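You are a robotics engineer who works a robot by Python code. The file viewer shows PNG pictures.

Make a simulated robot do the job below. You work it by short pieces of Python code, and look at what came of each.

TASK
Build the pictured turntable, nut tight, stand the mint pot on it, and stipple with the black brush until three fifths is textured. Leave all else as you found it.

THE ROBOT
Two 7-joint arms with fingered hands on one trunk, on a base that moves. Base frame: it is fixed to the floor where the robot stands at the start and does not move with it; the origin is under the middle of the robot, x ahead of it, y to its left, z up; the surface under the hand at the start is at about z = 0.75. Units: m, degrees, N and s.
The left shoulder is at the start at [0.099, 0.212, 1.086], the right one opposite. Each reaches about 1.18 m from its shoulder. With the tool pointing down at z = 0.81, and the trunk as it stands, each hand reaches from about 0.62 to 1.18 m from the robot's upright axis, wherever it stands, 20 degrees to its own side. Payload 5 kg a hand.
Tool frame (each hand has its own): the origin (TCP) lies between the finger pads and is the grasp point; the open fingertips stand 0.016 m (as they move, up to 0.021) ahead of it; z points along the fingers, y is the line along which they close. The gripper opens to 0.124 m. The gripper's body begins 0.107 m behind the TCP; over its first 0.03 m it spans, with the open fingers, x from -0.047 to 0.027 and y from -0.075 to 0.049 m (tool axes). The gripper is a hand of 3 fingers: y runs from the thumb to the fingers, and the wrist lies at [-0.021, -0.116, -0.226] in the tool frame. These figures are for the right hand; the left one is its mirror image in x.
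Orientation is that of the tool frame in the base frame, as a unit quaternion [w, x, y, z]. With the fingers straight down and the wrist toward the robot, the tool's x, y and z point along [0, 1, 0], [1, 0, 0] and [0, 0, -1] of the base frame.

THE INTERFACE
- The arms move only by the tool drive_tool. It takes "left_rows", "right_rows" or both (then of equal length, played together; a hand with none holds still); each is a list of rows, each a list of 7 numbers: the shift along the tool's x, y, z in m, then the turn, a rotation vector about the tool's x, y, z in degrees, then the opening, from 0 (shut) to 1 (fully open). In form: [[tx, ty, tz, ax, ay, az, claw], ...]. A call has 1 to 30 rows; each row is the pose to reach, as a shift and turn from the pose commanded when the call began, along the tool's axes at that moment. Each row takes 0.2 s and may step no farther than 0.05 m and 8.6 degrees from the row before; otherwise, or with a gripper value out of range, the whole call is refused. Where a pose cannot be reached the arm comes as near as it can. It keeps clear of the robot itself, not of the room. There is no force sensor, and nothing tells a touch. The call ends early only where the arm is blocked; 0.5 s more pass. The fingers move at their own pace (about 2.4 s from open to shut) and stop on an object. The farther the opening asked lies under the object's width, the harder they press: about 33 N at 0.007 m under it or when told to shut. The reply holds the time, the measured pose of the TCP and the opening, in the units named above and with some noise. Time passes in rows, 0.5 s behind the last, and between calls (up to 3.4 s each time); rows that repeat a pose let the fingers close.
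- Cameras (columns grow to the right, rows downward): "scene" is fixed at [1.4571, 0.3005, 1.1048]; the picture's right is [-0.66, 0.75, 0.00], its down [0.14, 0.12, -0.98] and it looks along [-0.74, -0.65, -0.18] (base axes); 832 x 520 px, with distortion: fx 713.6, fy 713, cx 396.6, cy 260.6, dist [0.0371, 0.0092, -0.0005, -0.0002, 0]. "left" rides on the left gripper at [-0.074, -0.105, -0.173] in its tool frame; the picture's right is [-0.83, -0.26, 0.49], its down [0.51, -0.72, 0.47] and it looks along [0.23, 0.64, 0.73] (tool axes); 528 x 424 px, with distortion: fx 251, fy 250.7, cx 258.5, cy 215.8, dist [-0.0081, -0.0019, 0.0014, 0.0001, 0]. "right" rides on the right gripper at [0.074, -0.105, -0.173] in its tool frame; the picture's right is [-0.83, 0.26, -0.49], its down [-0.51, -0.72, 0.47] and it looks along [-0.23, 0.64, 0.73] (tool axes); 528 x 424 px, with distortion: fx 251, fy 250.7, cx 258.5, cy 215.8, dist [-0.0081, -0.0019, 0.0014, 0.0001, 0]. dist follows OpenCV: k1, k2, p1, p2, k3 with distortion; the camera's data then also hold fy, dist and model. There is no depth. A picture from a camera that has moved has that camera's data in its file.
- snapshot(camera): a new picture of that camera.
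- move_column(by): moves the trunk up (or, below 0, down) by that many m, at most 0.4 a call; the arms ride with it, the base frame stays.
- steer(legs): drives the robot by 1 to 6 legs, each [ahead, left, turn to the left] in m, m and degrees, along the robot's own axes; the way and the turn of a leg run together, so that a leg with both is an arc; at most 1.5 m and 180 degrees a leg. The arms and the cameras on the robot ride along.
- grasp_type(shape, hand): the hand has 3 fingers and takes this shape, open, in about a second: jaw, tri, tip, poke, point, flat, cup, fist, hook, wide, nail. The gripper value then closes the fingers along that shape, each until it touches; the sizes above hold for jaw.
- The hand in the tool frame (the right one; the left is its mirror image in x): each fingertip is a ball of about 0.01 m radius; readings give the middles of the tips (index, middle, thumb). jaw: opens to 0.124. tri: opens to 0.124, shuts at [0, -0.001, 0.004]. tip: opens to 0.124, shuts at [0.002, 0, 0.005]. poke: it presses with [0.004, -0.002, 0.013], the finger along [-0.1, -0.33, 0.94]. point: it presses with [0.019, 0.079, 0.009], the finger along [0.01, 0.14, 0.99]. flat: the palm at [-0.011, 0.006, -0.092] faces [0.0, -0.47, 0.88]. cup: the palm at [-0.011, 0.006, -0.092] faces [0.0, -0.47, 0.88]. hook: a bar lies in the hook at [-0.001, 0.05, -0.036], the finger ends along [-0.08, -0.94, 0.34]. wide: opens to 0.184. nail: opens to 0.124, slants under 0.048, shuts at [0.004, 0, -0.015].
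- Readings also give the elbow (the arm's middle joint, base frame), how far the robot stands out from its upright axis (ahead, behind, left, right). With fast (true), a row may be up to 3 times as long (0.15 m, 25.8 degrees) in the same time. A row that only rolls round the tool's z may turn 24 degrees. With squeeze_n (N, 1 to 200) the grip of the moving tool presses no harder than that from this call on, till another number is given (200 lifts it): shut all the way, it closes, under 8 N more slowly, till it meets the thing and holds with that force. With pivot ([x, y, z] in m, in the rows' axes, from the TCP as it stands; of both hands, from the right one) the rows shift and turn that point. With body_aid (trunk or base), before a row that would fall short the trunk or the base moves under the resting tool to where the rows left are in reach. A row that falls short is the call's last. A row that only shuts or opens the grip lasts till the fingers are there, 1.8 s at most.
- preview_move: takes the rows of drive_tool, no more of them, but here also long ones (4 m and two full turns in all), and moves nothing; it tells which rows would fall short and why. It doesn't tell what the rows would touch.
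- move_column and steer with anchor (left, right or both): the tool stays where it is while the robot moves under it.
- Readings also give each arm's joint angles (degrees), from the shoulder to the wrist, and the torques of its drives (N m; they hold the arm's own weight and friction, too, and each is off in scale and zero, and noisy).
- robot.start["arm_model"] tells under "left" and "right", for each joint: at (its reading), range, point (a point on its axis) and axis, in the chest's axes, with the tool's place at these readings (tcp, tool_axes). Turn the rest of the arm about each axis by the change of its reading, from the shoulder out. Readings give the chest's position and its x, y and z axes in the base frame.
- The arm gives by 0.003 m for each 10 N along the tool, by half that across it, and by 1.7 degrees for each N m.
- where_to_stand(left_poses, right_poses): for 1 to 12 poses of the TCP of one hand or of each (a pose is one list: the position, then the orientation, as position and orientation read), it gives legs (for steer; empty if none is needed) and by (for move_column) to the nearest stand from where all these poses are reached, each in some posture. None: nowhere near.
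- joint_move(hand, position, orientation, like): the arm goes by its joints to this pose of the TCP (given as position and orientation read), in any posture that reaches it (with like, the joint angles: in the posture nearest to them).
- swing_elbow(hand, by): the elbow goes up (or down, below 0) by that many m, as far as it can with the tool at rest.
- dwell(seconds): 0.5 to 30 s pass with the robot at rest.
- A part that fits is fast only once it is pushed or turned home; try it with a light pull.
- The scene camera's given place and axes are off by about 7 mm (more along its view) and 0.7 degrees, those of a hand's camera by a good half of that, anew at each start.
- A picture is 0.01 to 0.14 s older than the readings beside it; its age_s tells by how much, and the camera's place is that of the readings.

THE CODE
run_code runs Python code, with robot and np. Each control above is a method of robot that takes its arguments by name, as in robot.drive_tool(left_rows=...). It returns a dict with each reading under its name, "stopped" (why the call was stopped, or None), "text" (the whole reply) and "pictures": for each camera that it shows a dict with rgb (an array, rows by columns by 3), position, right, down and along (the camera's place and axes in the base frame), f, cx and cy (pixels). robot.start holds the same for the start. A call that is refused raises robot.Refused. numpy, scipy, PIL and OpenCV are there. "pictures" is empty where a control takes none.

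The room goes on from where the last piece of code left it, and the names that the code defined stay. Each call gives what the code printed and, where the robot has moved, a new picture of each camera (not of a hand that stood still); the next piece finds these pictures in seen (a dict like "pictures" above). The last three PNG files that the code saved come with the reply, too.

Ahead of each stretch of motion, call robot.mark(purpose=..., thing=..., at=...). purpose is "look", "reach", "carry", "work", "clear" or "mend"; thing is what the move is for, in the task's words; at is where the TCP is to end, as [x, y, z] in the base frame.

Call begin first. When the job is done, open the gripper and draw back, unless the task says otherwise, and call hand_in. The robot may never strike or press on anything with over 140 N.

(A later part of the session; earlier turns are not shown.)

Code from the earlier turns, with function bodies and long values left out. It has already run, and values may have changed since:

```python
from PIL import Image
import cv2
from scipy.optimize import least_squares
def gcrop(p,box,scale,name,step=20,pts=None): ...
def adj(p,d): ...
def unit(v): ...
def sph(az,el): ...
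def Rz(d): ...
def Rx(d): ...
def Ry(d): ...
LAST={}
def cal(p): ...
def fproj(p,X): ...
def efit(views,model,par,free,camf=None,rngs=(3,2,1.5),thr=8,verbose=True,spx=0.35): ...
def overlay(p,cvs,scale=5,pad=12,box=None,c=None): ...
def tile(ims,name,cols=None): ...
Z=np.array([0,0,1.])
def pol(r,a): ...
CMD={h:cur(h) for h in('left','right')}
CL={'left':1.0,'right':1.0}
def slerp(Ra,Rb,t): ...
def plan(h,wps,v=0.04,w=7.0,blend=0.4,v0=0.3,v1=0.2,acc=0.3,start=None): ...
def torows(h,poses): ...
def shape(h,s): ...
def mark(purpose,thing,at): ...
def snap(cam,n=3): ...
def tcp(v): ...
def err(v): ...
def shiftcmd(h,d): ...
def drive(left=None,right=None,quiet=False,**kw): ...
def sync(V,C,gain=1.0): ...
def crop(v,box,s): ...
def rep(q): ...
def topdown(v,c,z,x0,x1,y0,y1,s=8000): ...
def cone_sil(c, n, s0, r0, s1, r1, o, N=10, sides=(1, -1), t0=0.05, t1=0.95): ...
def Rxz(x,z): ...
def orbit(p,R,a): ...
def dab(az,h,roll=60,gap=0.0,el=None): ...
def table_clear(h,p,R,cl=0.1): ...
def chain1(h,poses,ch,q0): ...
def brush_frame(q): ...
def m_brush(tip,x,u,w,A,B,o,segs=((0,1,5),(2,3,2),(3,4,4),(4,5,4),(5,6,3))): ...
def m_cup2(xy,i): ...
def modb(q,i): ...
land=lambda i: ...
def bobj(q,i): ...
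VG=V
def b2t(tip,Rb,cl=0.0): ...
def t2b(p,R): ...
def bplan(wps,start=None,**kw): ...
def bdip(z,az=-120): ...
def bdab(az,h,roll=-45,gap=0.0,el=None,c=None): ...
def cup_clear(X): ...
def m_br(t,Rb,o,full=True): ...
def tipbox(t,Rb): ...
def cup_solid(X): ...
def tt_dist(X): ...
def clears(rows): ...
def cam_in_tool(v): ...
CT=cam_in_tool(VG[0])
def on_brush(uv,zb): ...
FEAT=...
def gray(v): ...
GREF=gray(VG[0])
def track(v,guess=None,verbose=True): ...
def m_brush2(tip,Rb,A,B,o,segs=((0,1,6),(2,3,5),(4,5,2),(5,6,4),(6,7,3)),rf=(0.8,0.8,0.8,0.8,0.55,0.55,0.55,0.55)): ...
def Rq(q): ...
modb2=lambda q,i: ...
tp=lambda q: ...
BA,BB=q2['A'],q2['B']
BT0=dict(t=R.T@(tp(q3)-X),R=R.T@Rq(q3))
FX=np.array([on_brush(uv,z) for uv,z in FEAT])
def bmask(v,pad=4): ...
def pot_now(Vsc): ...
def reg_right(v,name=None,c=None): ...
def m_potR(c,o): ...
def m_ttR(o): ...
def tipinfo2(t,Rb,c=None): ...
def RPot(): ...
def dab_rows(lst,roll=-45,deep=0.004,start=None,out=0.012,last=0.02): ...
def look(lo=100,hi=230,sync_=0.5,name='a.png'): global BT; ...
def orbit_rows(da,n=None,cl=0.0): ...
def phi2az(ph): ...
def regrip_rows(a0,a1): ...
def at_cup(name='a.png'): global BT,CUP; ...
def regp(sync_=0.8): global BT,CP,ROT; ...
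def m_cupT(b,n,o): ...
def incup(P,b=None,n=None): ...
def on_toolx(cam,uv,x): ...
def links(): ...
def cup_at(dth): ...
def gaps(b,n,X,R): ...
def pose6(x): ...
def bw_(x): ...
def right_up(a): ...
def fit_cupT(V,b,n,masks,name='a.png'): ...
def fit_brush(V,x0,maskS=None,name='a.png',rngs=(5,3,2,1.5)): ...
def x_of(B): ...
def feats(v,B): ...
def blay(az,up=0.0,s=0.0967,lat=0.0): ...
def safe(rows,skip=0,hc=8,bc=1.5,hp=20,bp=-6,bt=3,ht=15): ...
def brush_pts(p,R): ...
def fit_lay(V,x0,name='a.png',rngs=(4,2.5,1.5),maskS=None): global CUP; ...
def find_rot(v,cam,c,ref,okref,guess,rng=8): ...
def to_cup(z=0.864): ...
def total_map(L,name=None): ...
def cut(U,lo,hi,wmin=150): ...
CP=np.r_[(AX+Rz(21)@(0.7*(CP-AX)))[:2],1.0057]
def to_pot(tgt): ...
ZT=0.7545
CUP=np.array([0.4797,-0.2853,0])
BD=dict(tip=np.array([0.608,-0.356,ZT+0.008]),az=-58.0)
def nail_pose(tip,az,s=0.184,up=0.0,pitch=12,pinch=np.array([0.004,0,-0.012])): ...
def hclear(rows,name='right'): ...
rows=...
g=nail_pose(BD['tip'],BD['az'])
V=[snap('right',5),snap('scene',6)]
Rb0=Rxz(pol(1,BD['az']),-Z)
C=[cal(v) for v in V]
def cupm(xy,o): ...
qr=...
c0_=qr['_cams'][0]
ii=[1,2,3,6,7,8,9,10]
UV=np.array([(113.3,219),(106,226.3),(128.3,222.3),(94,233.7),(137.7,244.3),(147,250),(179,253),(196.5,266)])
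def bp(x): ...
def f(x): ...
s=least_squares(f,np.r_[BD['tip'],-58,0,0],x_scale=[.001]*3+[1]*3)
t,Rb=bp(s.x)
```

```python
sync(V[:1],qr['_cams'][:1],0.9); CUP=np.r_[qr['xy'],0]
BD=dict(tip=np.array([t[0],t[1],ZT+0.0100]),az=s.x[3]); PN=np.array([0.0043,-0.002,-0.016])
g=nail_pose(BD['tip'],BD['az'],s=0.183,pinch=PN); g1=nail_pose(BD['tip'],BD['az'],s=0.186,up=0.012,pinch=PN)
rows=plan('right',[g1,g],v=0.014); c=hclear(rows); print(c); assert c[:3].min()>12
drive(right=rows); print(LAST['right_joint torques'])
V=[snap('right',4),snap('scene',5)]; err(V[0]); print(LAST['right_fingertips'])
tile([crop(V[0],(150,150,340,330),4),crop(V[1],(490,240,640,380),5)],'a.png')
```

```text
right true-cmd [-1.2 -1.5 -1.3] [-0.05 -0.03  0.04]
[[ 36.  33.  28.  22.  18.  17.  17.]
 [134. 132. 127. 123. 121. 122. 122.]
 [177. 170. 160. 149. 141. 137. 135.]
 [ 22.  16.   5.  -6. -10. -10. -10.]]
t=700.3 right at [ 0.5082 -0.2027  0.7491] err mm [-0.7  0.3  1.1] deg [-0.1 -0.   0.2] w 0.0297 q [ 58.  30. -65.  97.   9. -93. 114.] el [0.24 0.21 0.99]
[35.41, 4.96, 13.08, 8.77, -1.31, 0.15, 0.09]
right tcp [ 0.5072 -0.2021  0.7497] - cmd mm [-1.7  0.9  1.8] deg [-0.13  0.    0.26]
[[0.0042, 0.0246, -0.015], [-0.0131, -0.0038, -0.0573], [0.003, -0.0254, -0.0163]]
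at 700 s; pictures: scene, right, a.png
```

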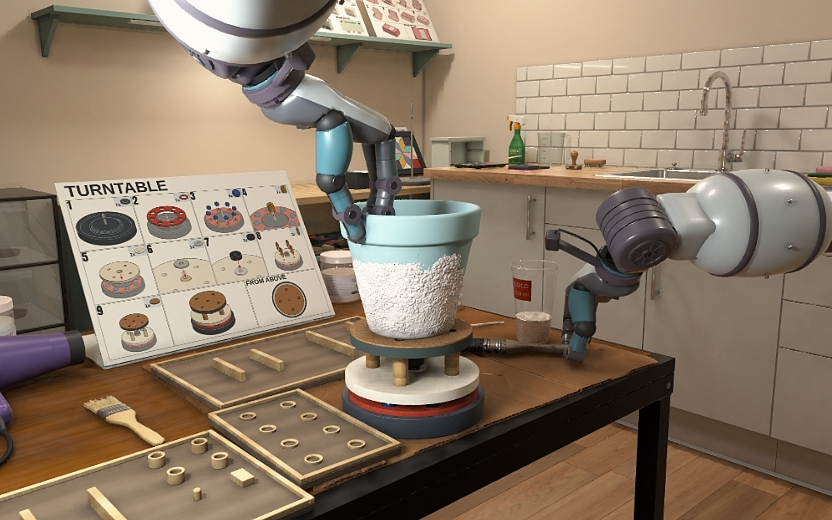

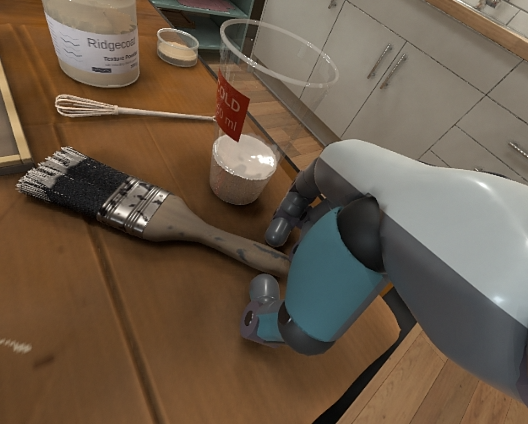

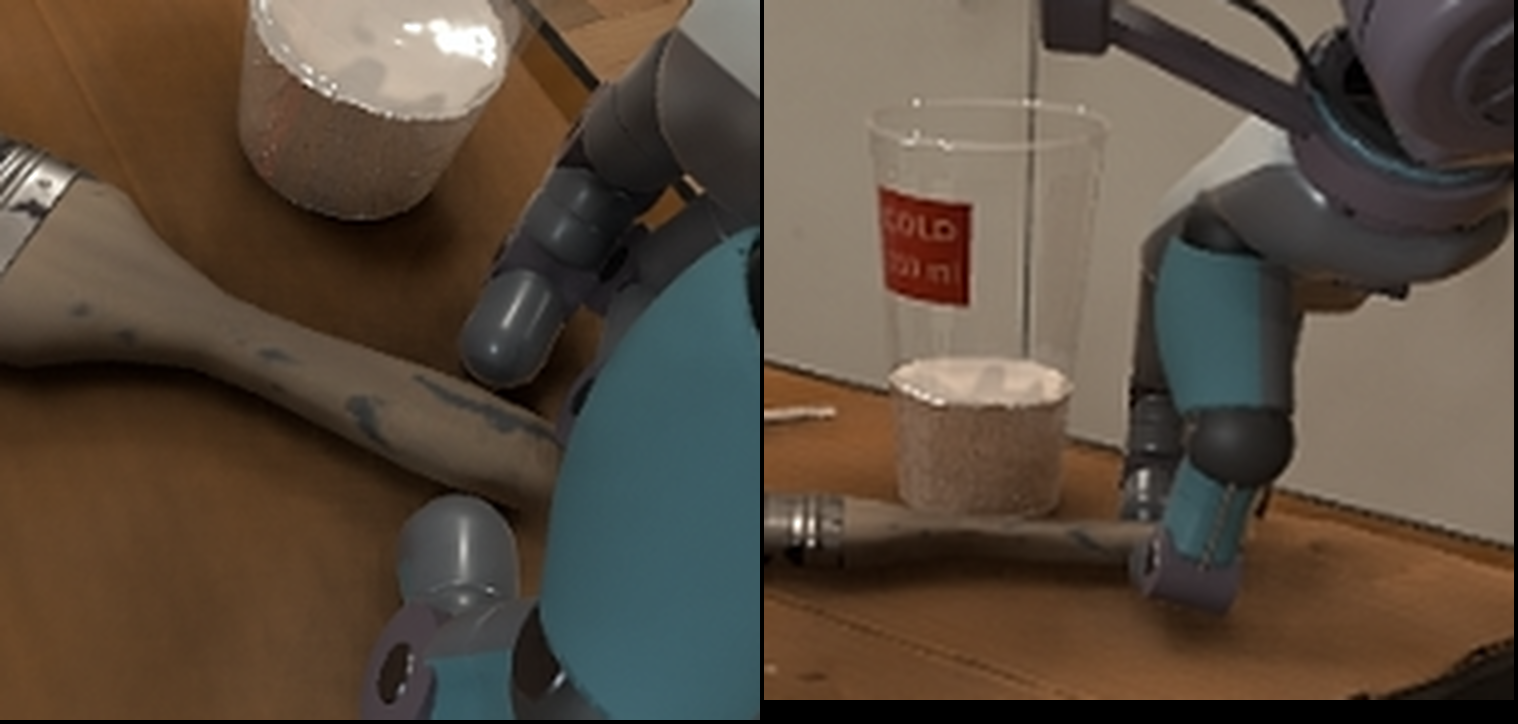

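```python
p,R=CMD['right']; p=p-Z*0.001
drive(right=[(p,R,0.17),(p,R,0.0)],squeeze_n=10); print(LAST['right_fingertips'])
a1=nail_pose(BD['tip'],BD['az'],s=0.183,up=0.006,pitch=13.5,pinch=PN); a2=nail_pose(BD['tip']+pol(0.045,115),BD['az']+3,s=0.183,up=0.009,pitch=14,pinch=PN)
drive(right=plan('right',[a1,a2],v=0.012))
V=[snap('right',4),snap('scene',5)]; print(LAST['right_fingertips'])
tile([crop(V[0],(0,120,340,330),2.6),crop(V[1],(460,270,660,390),4)],'a.png')
```

```text
t=702.2 right at [ 0.5075 -0.2012  0.7487] err mm [-1.4  1.8  1.7] deg [-0.1 -0.   0.2] w 0.0145 q [ 58.  30. -65.  97.   9. -93. 114.] el [0.24 0.21 0.99]
[[0.0056, 0.0155, -0.0147], [-0.013, -0.0041, -0.0692], [0.0032, -0.0182, -0.0169]]
t=704.0 right at [ 0.4809 -0.1657  0.7577] err mm [-1.3  2.4  0.8] deg [ 0.2  0.  -0.2] w 0.0134 q [ 56.  37. -64. 105.   9. -91. 114.] el [0.19 0.24 1.  ]
[[0.0052, 0.0151, -0.0152], [-0.0123, -0.0031, -0.0712], [0.0032, -0.0182, -0.0169]]
at 704 s; pictures: scene, right, a.png
```

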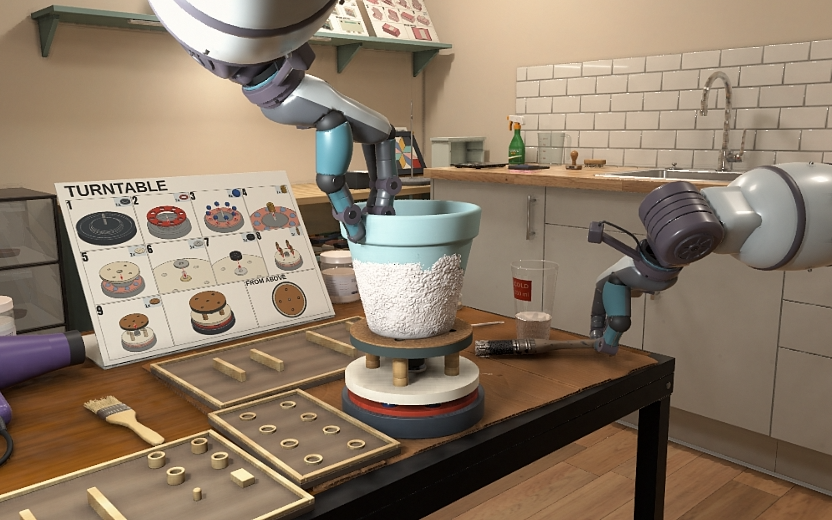

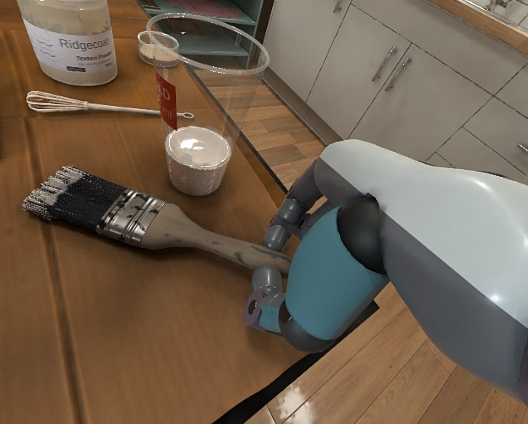

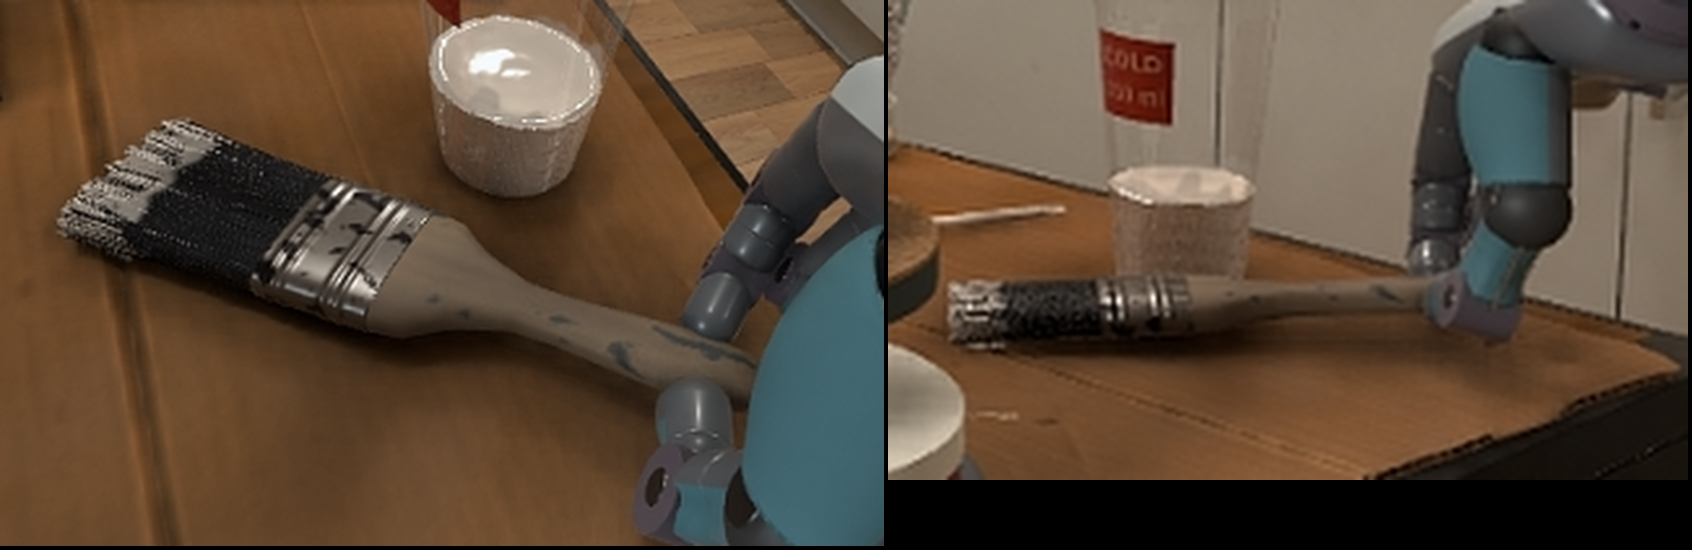

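```python
def npz(gp,az,up,pitch=14): return nail_pose(np.array([gp[0],gp[1],ZT+0.0100])+pol(0.183,az),az,s=0.183,up=up,pitch=pitch,pinch=PN)
wp=[npz((0.445,-0.128),-36,0.009),npz((0.385,-0.135),-14,0.008),npz((0.367,-0.143),-8,0.005),npz((0.3665,-0.1435),-8,0.0005,13)]
rows=plan('right',wp,v=0.016,w=5); c=hclear(rows); print(c[:3].min(1)); assert c[:3].min()>12
dm=[]
for p,R,_ in rows:
    gp=p+R@PN; x=unit(np.r_[R[:2,0],0]); dm.append(cup_solid(np.array([gp+x*s_+np.cross(Z,x)*a for s_ in np.arange(0.07,0.19,0.01) for a in(-.023,.023)])).min())
print((np.array(dm)*1000).round()); assert min(dm)>0.012
t=robot.preview_move(right_rows=torows('right',rows))['text']; assert 'every row' in t,t
drive(right=rows)
V=[snap('right',5),snap('scene',5)]; print(LAST['right_fingertips']); err(V[0])
Image.fromarray(topdown(V[0],cal(V[0]),ZT+0.004,0.33,0.66,-0.39,-0.09,2800)).save('a.png'); gcrop(V[1],(500,290,720,400),6,'b.png',step=20)
```

```text
[ 61. 170. 187.]
[23. 26. 33. 42. 50. 56. 59. 63. 67. 71. 73. 74. 74.]
t=707.2 right at [ 0.3634 -0.1444  0.7487] err mm [-2.2  1.   0.3] deg [-0.3  0.   0.1] w 0.0133 q [ 60.  60. -72. 104.  30. -42.  71.] el [0.06 0.32 1.12]
[[0.0052, 0.0151, -0.0152], [-0.0123, -0.0031, -0.0712], [0.0032, -0.0182, -0.0169]]
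right tcp [ 0.3635 -0.1432  0.748 ] - cmd mm [-2.1  2.2 -0.5] deg [-0.12 -0.17  0.09]
at 707 s; pictures: scene, right, a.png, b.png
```

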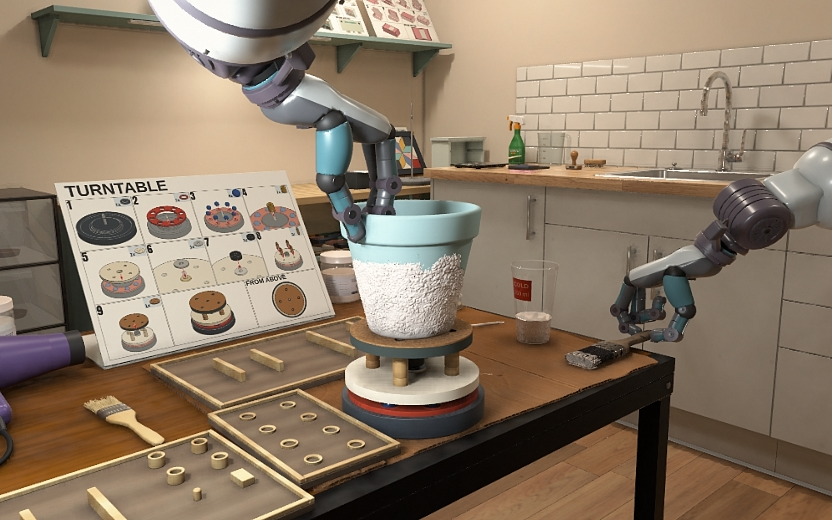

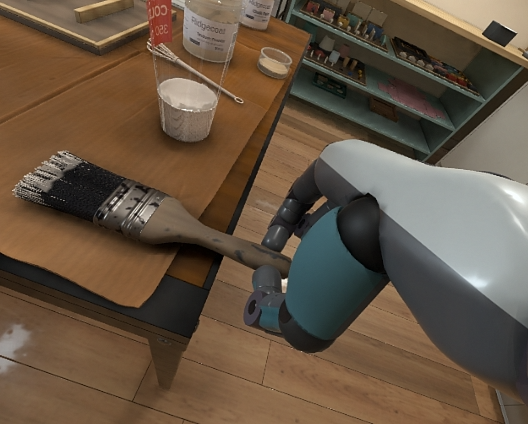

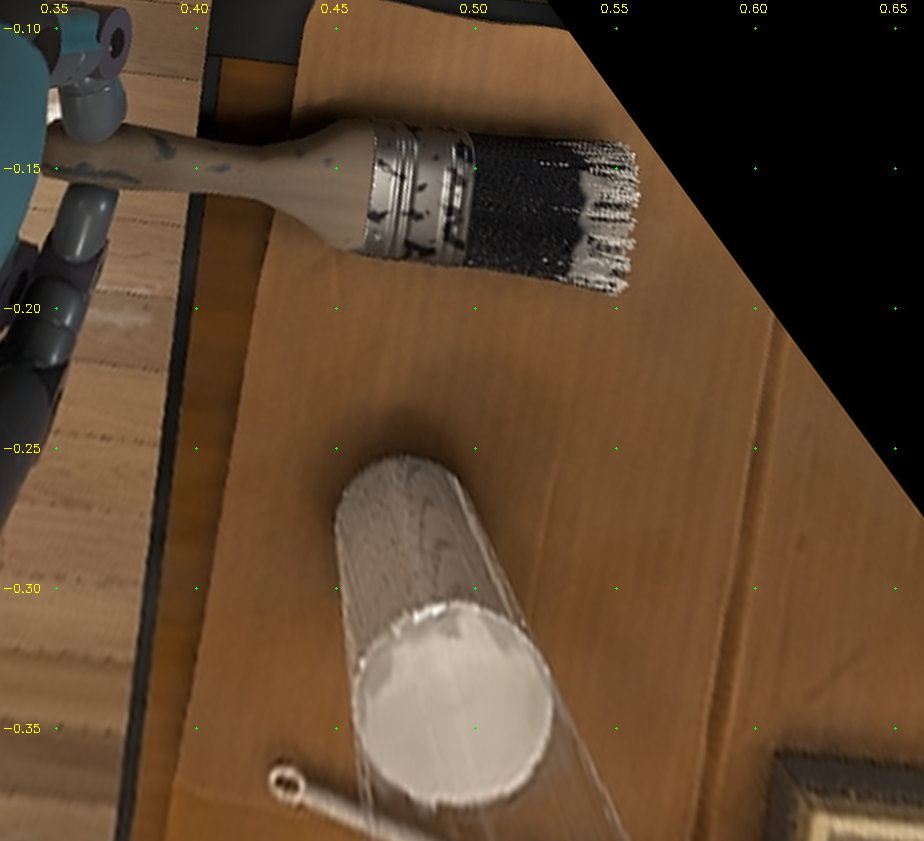

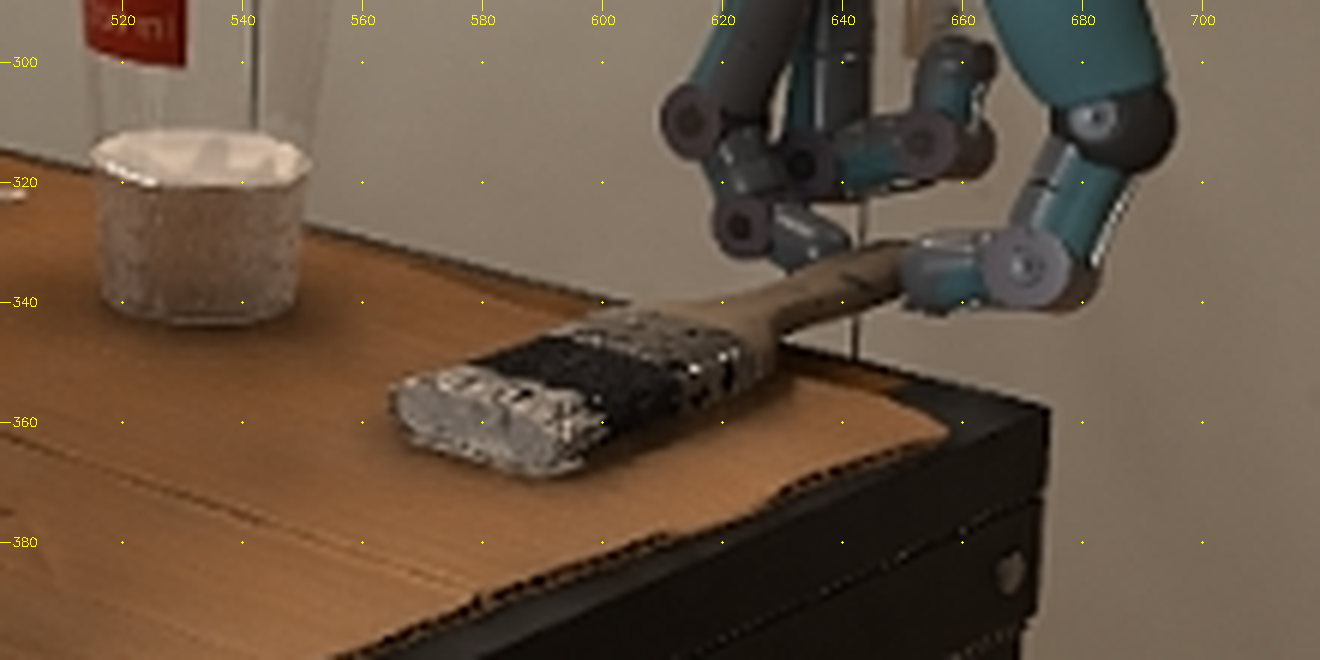

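```python
p,R=CMD['right']
rows=[(p-Z*0.0005,R,0.15),(p-Z*0.001,R,0.22),(p-Z*0.001,R,0.30)]; Rt=Rxz(pol(1,-7.5),-Z)
rows+=plan('right',[(p+Z*0.02,slerp(R,Rt,0.3),0.38),(np.array([0.372,-0.1455,0.80]),Rt,0.42)],v=0.02,start=rows[-1])
drive(right=rows,squeeze_n=20); shape('right','tri')
V=[snap('right',5),snap('scene',5)]; err(V[0])
def feats2(v,cam,t,Rb,rng=7):
    # match the reference marks after warping the reference picture onto the brush's top face
    g=gray(v); M=[]; Wt=[]; U=fproj(cam,t+FX@Rb.T)
    for X_,u in zip(FX,U):
        Q=X_+np.array([[0,0,0],[.004,0,0],[0,.004,0]]); a=fproj(CT,BT0['t']+Q@BT0['R'].T); b=fproj(cam,t+Q@Rb.T)
        A=cv2.getAffineTransform((b-b[0]+7).astype(np.float32),a.astype(np.float32)); T=cv2.warpAffine(GREF,A,(15,15),flags=cv2.INTER_LINEAR|cv2.WARP_INVERSE_MAP)
        n=2*rng; S_=cv2.getRectSubPix(g,(15+n,15+n),(float(u[0]),float(u[1]))); r=cv2.matchTemplate(S_,T,cv2.TM_CCOEFF_NORMED); j,i=np.unravel_index(r.argmax(),r.shape); d=np.array([i-rng,j-rng],float)
        if 0<i<n and 0<j<n:
            d[0]+=0.5*(r[j,i-1]-r[j,i+1])/(r[j,i-1]-2*r[j,i]+r[j,i+1]); d[1]+=0.5*(r[j-1,i]-r[j+1,i])/(r[j-1,i]-2*r[j,i]+r[j+1,i])
        M.append(u+d); Wt.append(max(0,r.max()-0.35)/0.4)
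    return np.array(M),np.array(Wt)
def brush_on_table(v,x0,sz=0.001):
    cam=cal(v); x=np.array(x0,float)
    for rng in(10,5):
        M,Wt=feats2(v,cam,*bp(x),rng)
        def f(x):
            t,R=bp(x); return np.r_[((fproj(cam,t+FX@R.T)-M)*Wt[:,None]).ravel()/0.3,((t-R[:,0]*0.075)[2]-ZT-0.008)/sz,x[4]/1.5,x[5]/1.5]
        s=least_squares(f,x,x_scale=[.001]*3+[1]*3,loss='soft_l1'); x=s.x
    print(x.round(4),'res',round(np.median(np.abs(s.fun[:-3]))*.3,2),'n',(Wt>.3).sum()); return x
xt=brush_on_table(V[0],[0.547,-0.166,ZT+0.008,-7,0,0],0.002); t,Rb=bp(xt); print(t-Rb[:,0]*0.175)
tile([overlay(v,m_brush2(t,Rb,BA,BB,cal(v)['position'])+[('s',t-Rb[:,0]*0.196,0.007,10)],780,pad=25) for v in V],'a.png')
```

```text
t=710.4 right at [ 0.3704 -0.1444  0.8017] err mm [-1.6  1.1  1.7] deg [-0.2  0.1 -0.1] w 0.0512 q [ 66.  58. -73. 110.  27. -61.  68.] el [0.07 0.29 1.13]
right tri 0.1199 [[0.0113, 0.0676, 0.0047], [-0.0128, 0.0682, 0.0053], [0.0019, -0.0715, 0.0023]]
right tcp [ 0.3702 -0.1454  0.8026] - cmd mm [-1.8  0.1  2.6] deg [-0.13  0.16 -0.01]
[ 0.5475 -0.1637  0.7668 -5.9923  2.1493 -2.3434] res 0.3 n 10
[ 0.3736 -0.1455  0.7603]
at 711 s; pictures: scene, right, a.png
```

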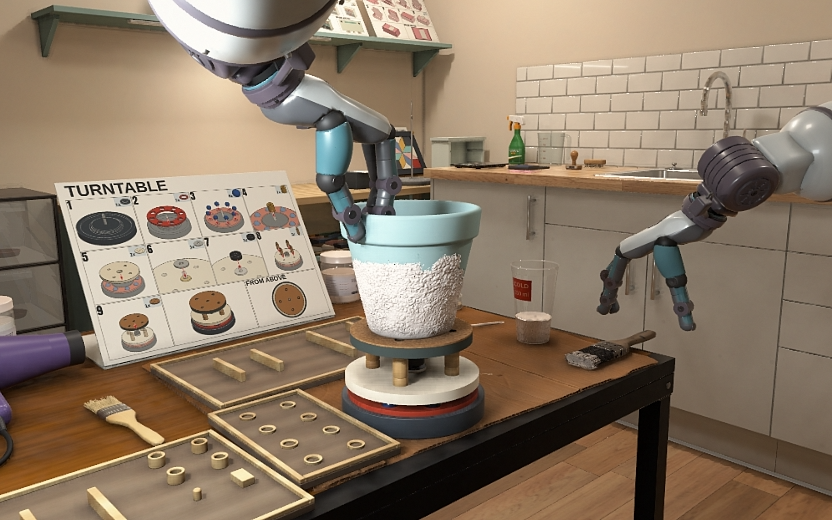

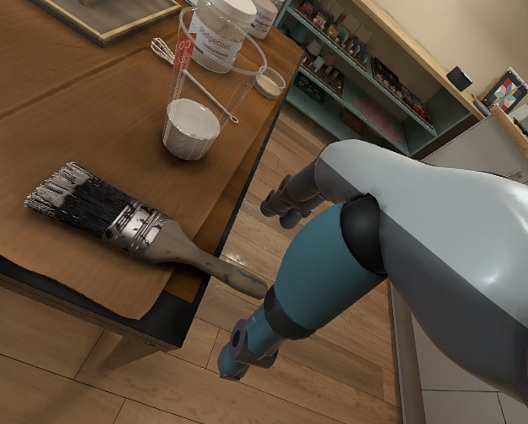

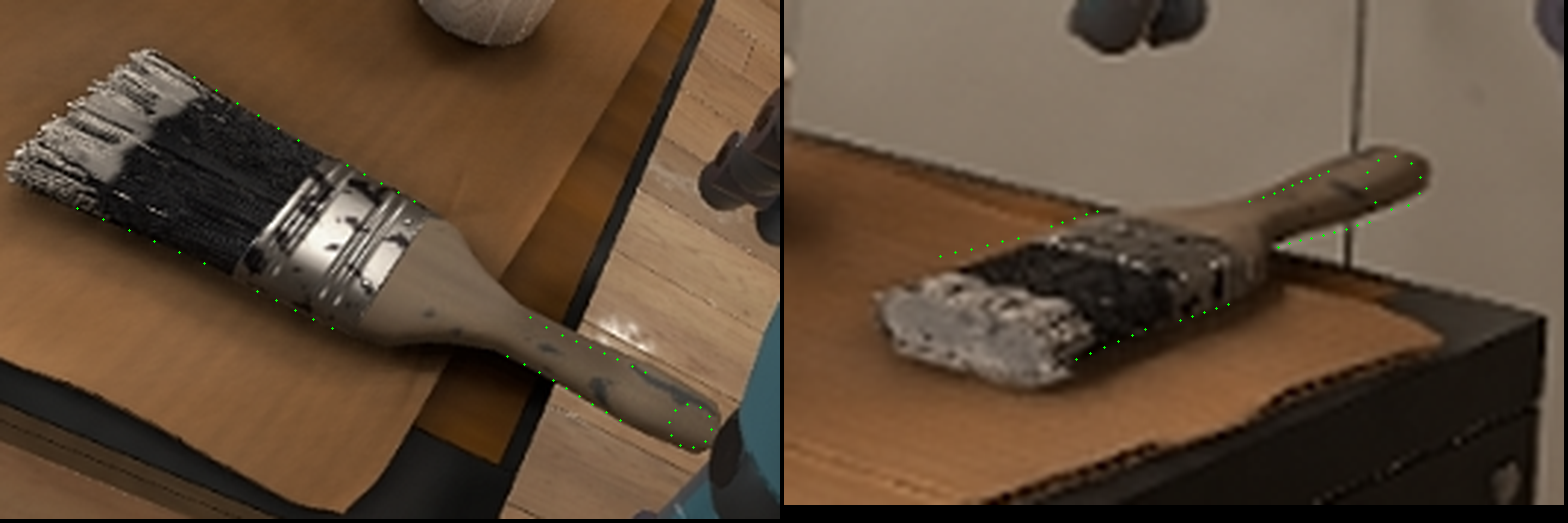

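```python
Rb=Rxz(pol(1,-6.3),-Z); t=np.array([0.5475,-0.1640,ZT+0.0078])
shiftcmd('right',0.7*(tcp(V[0])[0]-CMD['right'][0]))
Rn=Rb@Rz(1.0)@Ry(-1.0); pn=t-Rb[:,0]*0.175-Rn[:,2]*0.0018
rows=plan('right',[(pn+Z*0.022,Rn,0.5),(pn,Rn,0.28)],v=0.012); print(hclear(rows))
drive(right=rows)
V=[snap('right',6),snap('scene',6)]; err(V[0])
def track2(v,B,pri=0.005):
    cam=CT
    for rng in(8,4):
        M,Wt=feats2(v,cam,B['t'],B['R'],rng)
        def f(x):
            t,R=pose6(x); e=(fproj(CT,t+FX@R.T)-M)*Wt[:,None]/0.25; return np.r_[e.ravel(),x[:3]/pri,x[3:]/np.array([.05,.3,.3])]
        s=least_squares(f,x_of(B),x_scale=[.001]*3+[.01]*3,loss='soft_l1'); B=dict(zip('tR',pose6(s.x)))
    print('in hand',(s.x[:3]*1000).round(1),np.degrees(s.x[3:]).round(1),'res',round(np.median(np.abs(s.fun[:-6]))*.25,2),'n',(Wt>.3).sum(),'sd',(np.sqrt(np.diag(np.linalg.inv(s.jac.T@s.jac)))*[1000,1000,1000,57,57,57]).round(1)); return B
X,R=tcp(V[0]); B2=track2(V[0],dict(t=R.T@(t-X),R=R.T@Rb))
T=X+np.array(LAST['right_fingertips'])@R.T; print('tips in brush frame by readings',((T-t)@Rb*[-1000,1000,1000]).round(1))
tile([crop(V[0],(180,200,320,340),5),overlay(V[1],m_brush2(t,Rb,BA,BB,cal(V[1])['position'])+[('s',a,0.01,16) for a in T],8,box=(590,295,690,370))],'a.png')
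```

```text
[[ 77.  78.  80.  82.  84.  85.  87.  88.  89.  90.  90.]
 [310. 310. 310. 309. 309. 308. 308. 309. 309. 310. 310.]
 [333. 332. 331. 329. 327. 326. 324. 322. 320. 319. 318.]
 [ 35.  34.  32.  29.  27.  25.  21.  15.  11.   9.   8.]]
t=714.1 right at [ 0.3733 -0.1431  0.7633] err mm [-0.3  1.7 -0.8] deg [-0.1 -0.3 -0.3] w 0.0358 q [ 64.  56. -75. 107.  24. -59.  70.] el [0.08 0.28 1.11]
right tcp [ 0.3727 -0.1444  0.7635] - cmd mm [-0.9  0.4 -0.6] deg [-0.26 -0.26 -0.24]
in hand [ 0.4 -2.1 -3.2] [-3.  -1.   3.2] res 0.16 n 11 sd [0.1 0.4 0.7 1.1 0.6 0.4]
tips in brush frame by readings [[164.6  25.4   3.8]
 [190.1  26.8   3.1]
 [175.2 -28.2   2.4]]
at 714 s; pictures: scene, right, a.png
```

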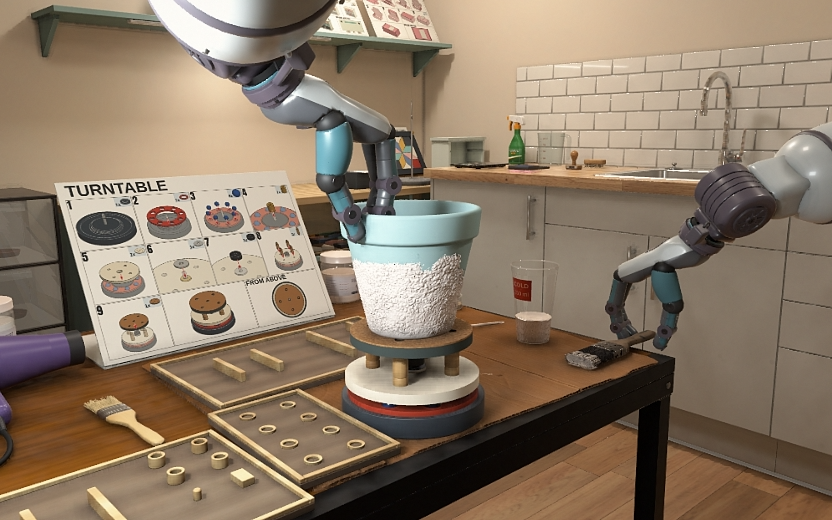

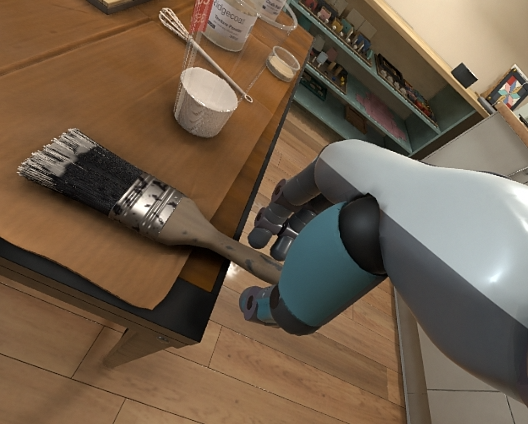

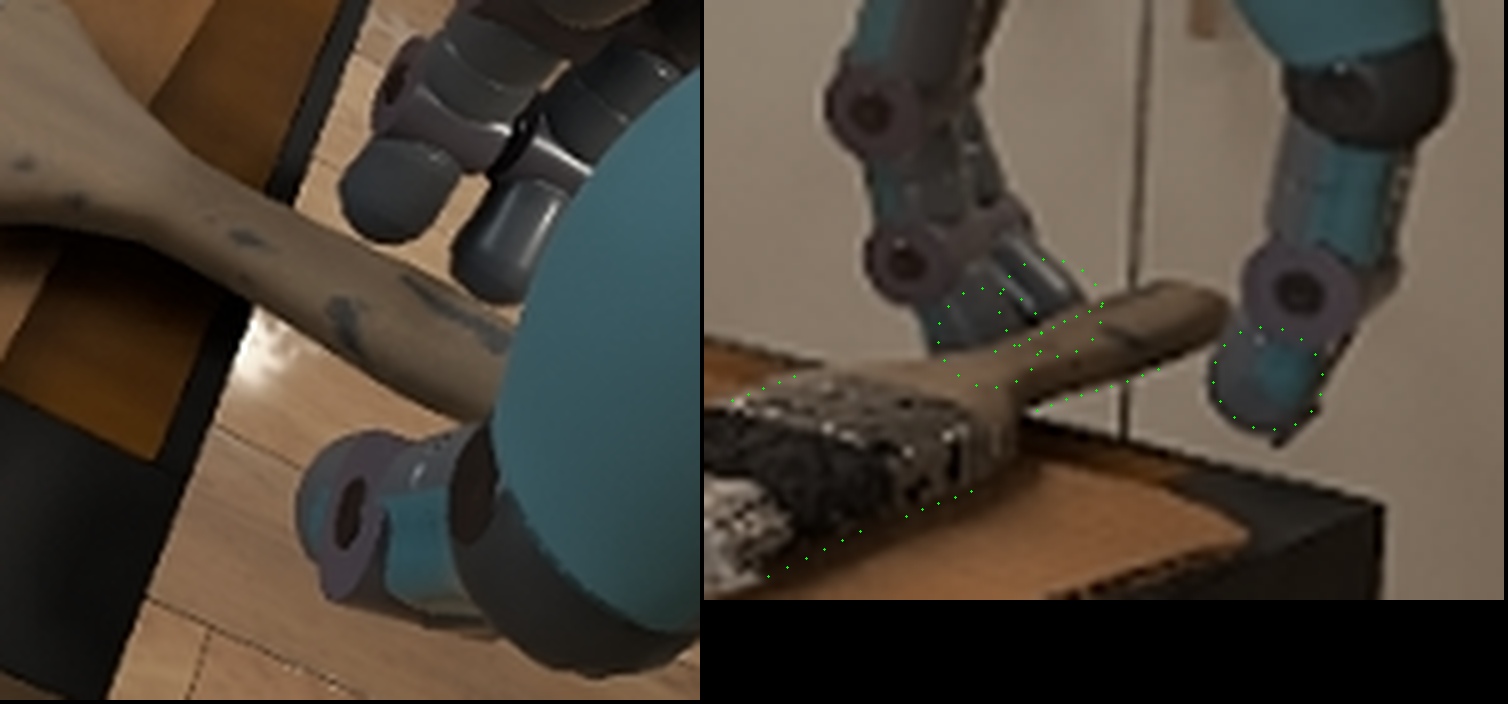

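```python
import inspect
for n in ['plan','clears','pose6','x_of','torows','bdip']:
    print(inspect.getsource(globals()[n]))
v=snap('right',5); vs=snap('scene',3)
Bg=dict(zip('tR',pose6(np.r_[np.array([0.4,-2.1,-3.2])/1000,np.radians([-3,-1,3.2])])))
Bn=track2(v,Bg)
print(tcp(v), CMD['right'][0], CL)
from PIL import Image
Image.fromarray(v['rgb'].astype(np.uint8)).resize((1056,848),Image.BICUBIC).save('a.png')
Image.fromarray(vs['rgb'].astype(np.uint8)).save('b.png')
```

```text
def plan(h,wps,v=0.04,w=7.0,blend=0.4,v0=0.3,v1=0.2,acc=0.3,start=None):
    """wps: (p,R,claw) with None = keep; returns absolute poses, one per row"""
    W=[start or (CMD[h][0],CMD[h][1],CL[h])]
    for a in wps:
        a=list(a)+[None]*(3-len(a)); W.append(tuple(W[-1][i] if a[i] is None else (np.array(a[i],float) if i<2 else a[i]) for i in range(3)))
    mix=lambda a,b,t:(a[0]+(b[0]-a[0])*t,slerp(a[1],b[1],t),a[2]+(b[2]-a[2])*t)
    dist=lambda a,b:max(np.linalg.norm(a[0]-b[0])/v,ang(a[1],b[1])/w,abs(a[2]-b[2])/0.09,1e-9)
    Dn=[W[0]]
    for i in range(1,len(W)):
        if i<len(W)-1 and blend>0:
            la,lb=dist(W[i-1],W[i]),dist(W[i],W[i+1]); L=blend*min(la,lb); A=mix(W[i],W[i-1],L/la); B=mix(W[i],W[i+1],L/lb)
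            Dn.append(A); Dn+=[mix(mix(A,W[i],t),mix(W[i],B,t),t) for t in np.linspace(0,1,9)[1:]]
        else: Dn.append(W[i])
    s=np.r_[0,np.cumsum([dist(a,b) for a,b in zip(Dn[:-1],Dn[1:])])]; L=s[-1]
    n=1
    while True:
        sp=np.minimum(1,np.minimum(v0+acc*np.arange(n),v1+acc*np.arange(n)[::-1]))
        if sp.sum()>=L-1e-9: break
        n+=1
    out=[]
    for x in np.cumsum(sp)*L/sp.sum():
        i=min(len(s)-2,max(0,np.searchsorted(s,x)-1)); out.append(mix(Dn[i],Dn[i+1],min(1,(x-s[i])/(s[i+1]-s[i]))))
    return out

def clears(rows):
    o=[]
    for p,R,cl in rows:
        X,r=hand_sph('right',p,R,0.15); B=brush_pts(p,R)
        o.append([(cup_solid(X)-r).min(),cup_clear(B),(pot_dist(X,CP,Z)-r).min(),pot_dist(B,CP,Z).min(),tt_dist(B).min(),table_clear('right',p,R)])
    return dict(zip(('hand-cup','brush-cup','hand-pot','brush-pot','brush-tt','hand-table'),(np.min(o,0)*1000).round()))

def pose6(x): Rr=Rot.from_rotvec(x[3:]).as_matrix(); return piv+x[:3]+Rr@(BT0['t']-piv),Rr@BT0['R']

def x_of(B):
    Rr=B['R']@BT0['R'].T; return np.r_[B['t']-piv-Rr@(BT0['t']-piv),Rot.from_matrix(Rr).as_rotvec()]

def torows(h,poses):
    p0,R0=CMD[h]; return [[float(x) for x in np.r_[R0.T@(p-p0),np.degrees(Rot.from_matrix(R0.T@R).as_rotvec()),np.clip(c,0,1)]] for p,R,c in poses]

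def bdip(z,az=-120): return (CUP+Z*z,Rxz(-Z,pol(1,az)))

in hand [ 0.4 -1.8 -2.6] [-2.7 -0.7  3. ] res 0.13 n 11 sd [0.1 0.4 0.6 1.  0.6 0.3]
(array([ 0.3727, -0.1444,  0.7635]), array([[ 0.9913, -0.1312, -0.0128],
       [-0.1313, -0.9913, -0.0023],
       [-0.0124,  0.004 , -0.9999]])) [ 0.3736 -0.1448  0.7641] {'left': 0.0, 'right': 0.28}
at 714 s; pictures: a.png, b.png
```

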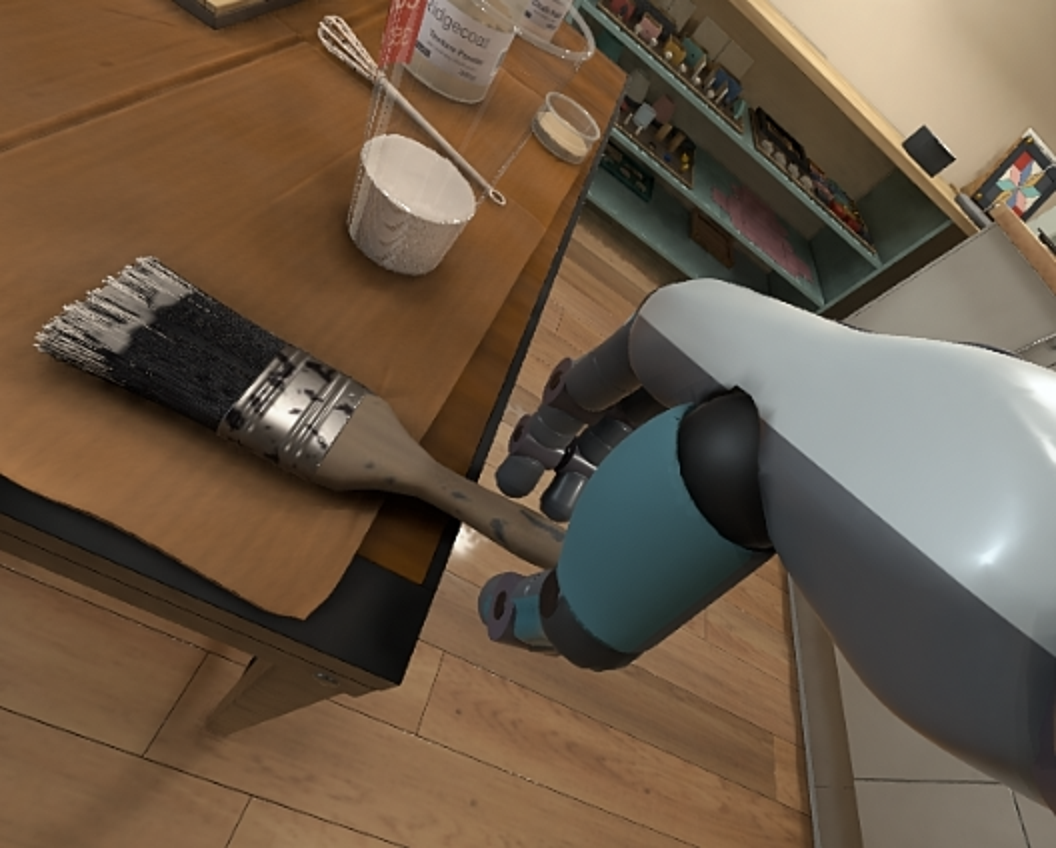

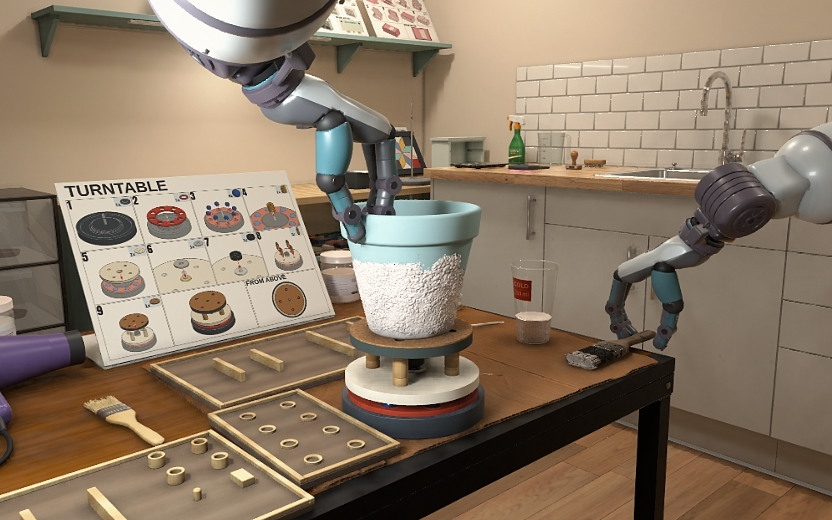

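```python
p,R=CMD['right']
p1=p+R@np.array([0,-0.0014,-0.0019])
mark('mend','black brush',p1)
rows=[(p1,R,0.24),(p1,R,0.18),(p1,R,0.1),(p1,R,0.0),(p1,R,0.0),(p1,R,0.0)]
drive(right=rows,squeeze_n=20)
v=snap('right',5)
Bg=dict(zip('tR',pose6(np.r_[np.array([0.4,-0.3,-0.7])/1000,np.radians([-2,-1,2])])))
Bn=track2(v,Bg); Bn2=track(v,Bn)
print(LAST['right_opening'] if 'right_opening' in LAST else [k for k in LAST])
```

```text
t=716.0 right at [ 0.374  -0.143   0.7651] err mm [ 0.2  0.4 -0.9] deg [-0.1 -0.3 -0.3] w 0.021 q [ 64.  56. -75. 107.  24. -59.  70.] el [0.08 0.28 1.11]
in hand [-0.1 -0.3 -1.1] [-1.3 -0.6  2.7] res 0.17 n 11 sd [0.1 0.4 0.6 0.9 0.6 0.3]
brush in hand: shift mm [-0.1 -0.  -0.3] turn deg [-1.5 -0.2  2.5] tip [175.1   0.3   2.4] res px 0.18 n 11
['stopped', 'text', 't', 'left_position', 'left_orientation', 'left_width', 'left_shape', 'left_fingertips', 'left_joint angles', 'left_joint torques', 'left_elbow', 'right_position', 'right_orientation', 'right_width', 'right_shape', 'right_fingertips', 'right_joint angles', 'right_joint torques', 'right_elbow', 'trunk travel left (down, up)', 'robot x, y, heading', 'stands out', 'chest position', 'chest axes', 'arm_model', "right joints allow a turn about the tool's z of", "left joints allow a turn about the tool's z of", 'left hand out of reach, approached as far as the arm can', 'stopped in row 16 (left hand)']
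at 716 s; pictures: scene, right
```

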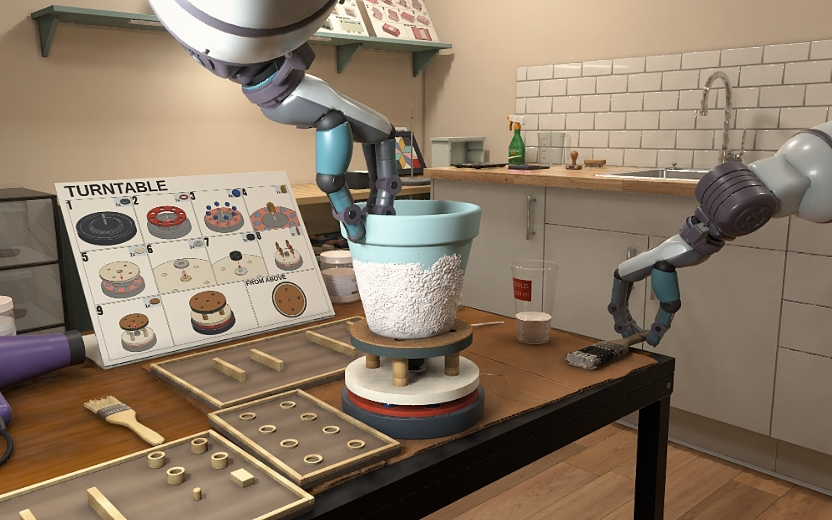

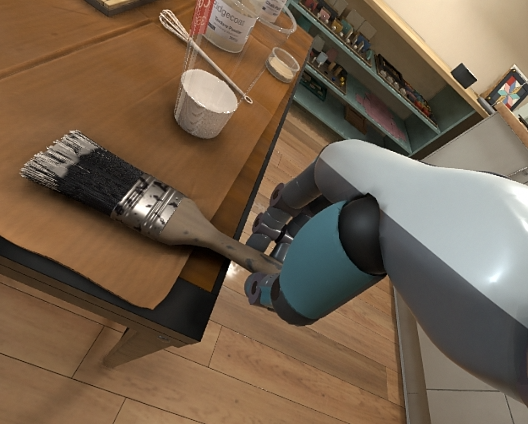

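```python
BT=Bn2
ROT=105.0
s=t2b(*CMD['right']); print(s[0], phi2az(70.5))
tgt=bdab(phi2az(70.5),0.127,-45,0.022)
print(tgt[0], b2t(*tgt)[0])
w1=(s[0]+np.array([0,0.0,0.05]),s[1])
w2=(np.array([0.60,-0.175,0.93]),slerp(s[1],tgt[1],0.45))
pre=(tgt[0]-tgt[1][:,0]*0.03,tgt[1])
rows=bplan([w1,w2,pre,tgt],v=0.026,w=7.5,blend=0.4)
print(np.array([r[0] for r in rows]).round(3))
print(clears(rows[:3]))
safe(rows,skip=3)
```

```text
[ 0.5473 -0.166   0.7606] 173.5
[ 0.7252 -0.2332  0.9883] [ 0.5518 -0.2119  0.9774]
[[ 0.374 -0.143  0.773]
 [ 0.374 -0.143  0.788]
 [ 0.375 -0.144  0.81 ]
 [ 0.382 -0.144  0.833]
 [ 0.392 -0.146  0.854]
 [ 0.402 -0.147  0.875]
 [ 0.412 -0.149  0.896]
 [ 0.425 -0.154  0.915]
 [ 0.441 -0.161  0.931]
 [ 0.459 -0.17   0.944]
 [ 0.478 -0.182  0.953]
 [ 0.497 -0.193  0.963]
 [ 0.516 -0.205  0.972]
 [ 0.535 -0.21   0.976]
 [ 0.547 -0.211  0.977]
 [ 0.552 -0.212  0.977]]
{'hand-cup': np.float64(89.0), 'brush-cup': np.float64(74.0), 'hand-pot': np.float64(306.0), 'brush-pot': np.float64(243.0), 'brush-tt': np.float64(196.0), 'hand-table': np.float64(11.0)}
16 {'hand-cup': 77.0, 'brush-cup': 65.0, 'hand-pot': 173.0, 'brush-pot': 21.0, 'brush-tt': 110.0, 'hand-table': 53.0}
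at 716 s; pictures: scene
```

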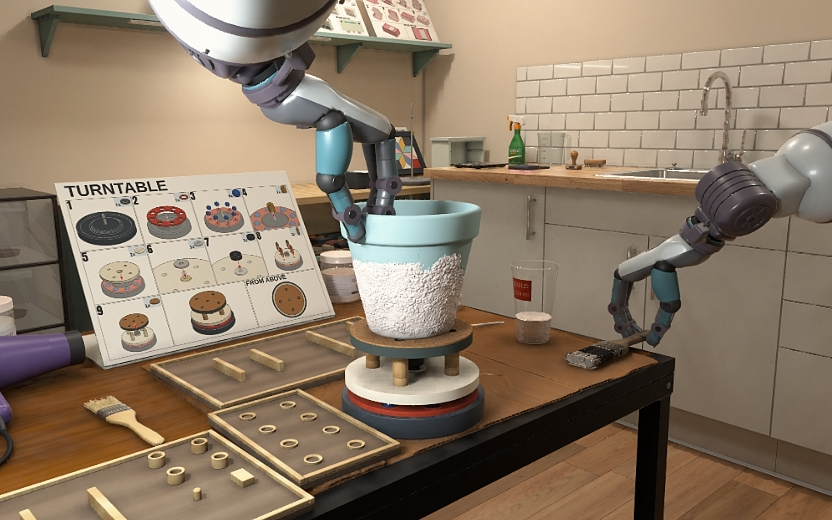

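```python
mark('carry','black brush',rows[-1][0])
drive(right=rows,squeeze_n=20)
v,cam,vs,qq=regp()
print(CP)
Image.fromarray(v['rgb'].astype(np.uint8)).resize((1056,848),Image.BICUBIC).save('a.png')
```

```text
t=719.7 right at [ 0.552  -0.2107  0.9776] err mm [0.2 1.2 0.2] deg [-0.2 -0.1  0. ] w 0.0206 q [ 64.  42. -72. 121. -22. -74.  87.] el [0.15 0.22 1.06]
fit: [('scene', 163, 192, 0.33)]
rim centre [ 0.8292 -0.2446  1.0061] tilt deg [0.06 0.1 ] axis [ 0.8252 -0.2455] foot-seat mm [3.9 0.6 3.8]
brush in hand: shift mm [-0.1 -0.2 -0.3] turn deg [-0.4 -2.4  1. ] tip [174.9  -4.5   9.2] res px 0.23 n 11
fit: [('right', 42, 254, 0.21)]
tip az [164.7 173.2 181.7] h [103.4 117.9 132.5] gap [28.5 20.7 21.1] axis az/el 353.2 1.4
true-cmd [2.7 1.4 0.6]
rot 105.0 (0.0188, 105.0)
[ 0.8292 -0.2446  1.0057]
at 720 s; pictures: scene, right, a.png
```

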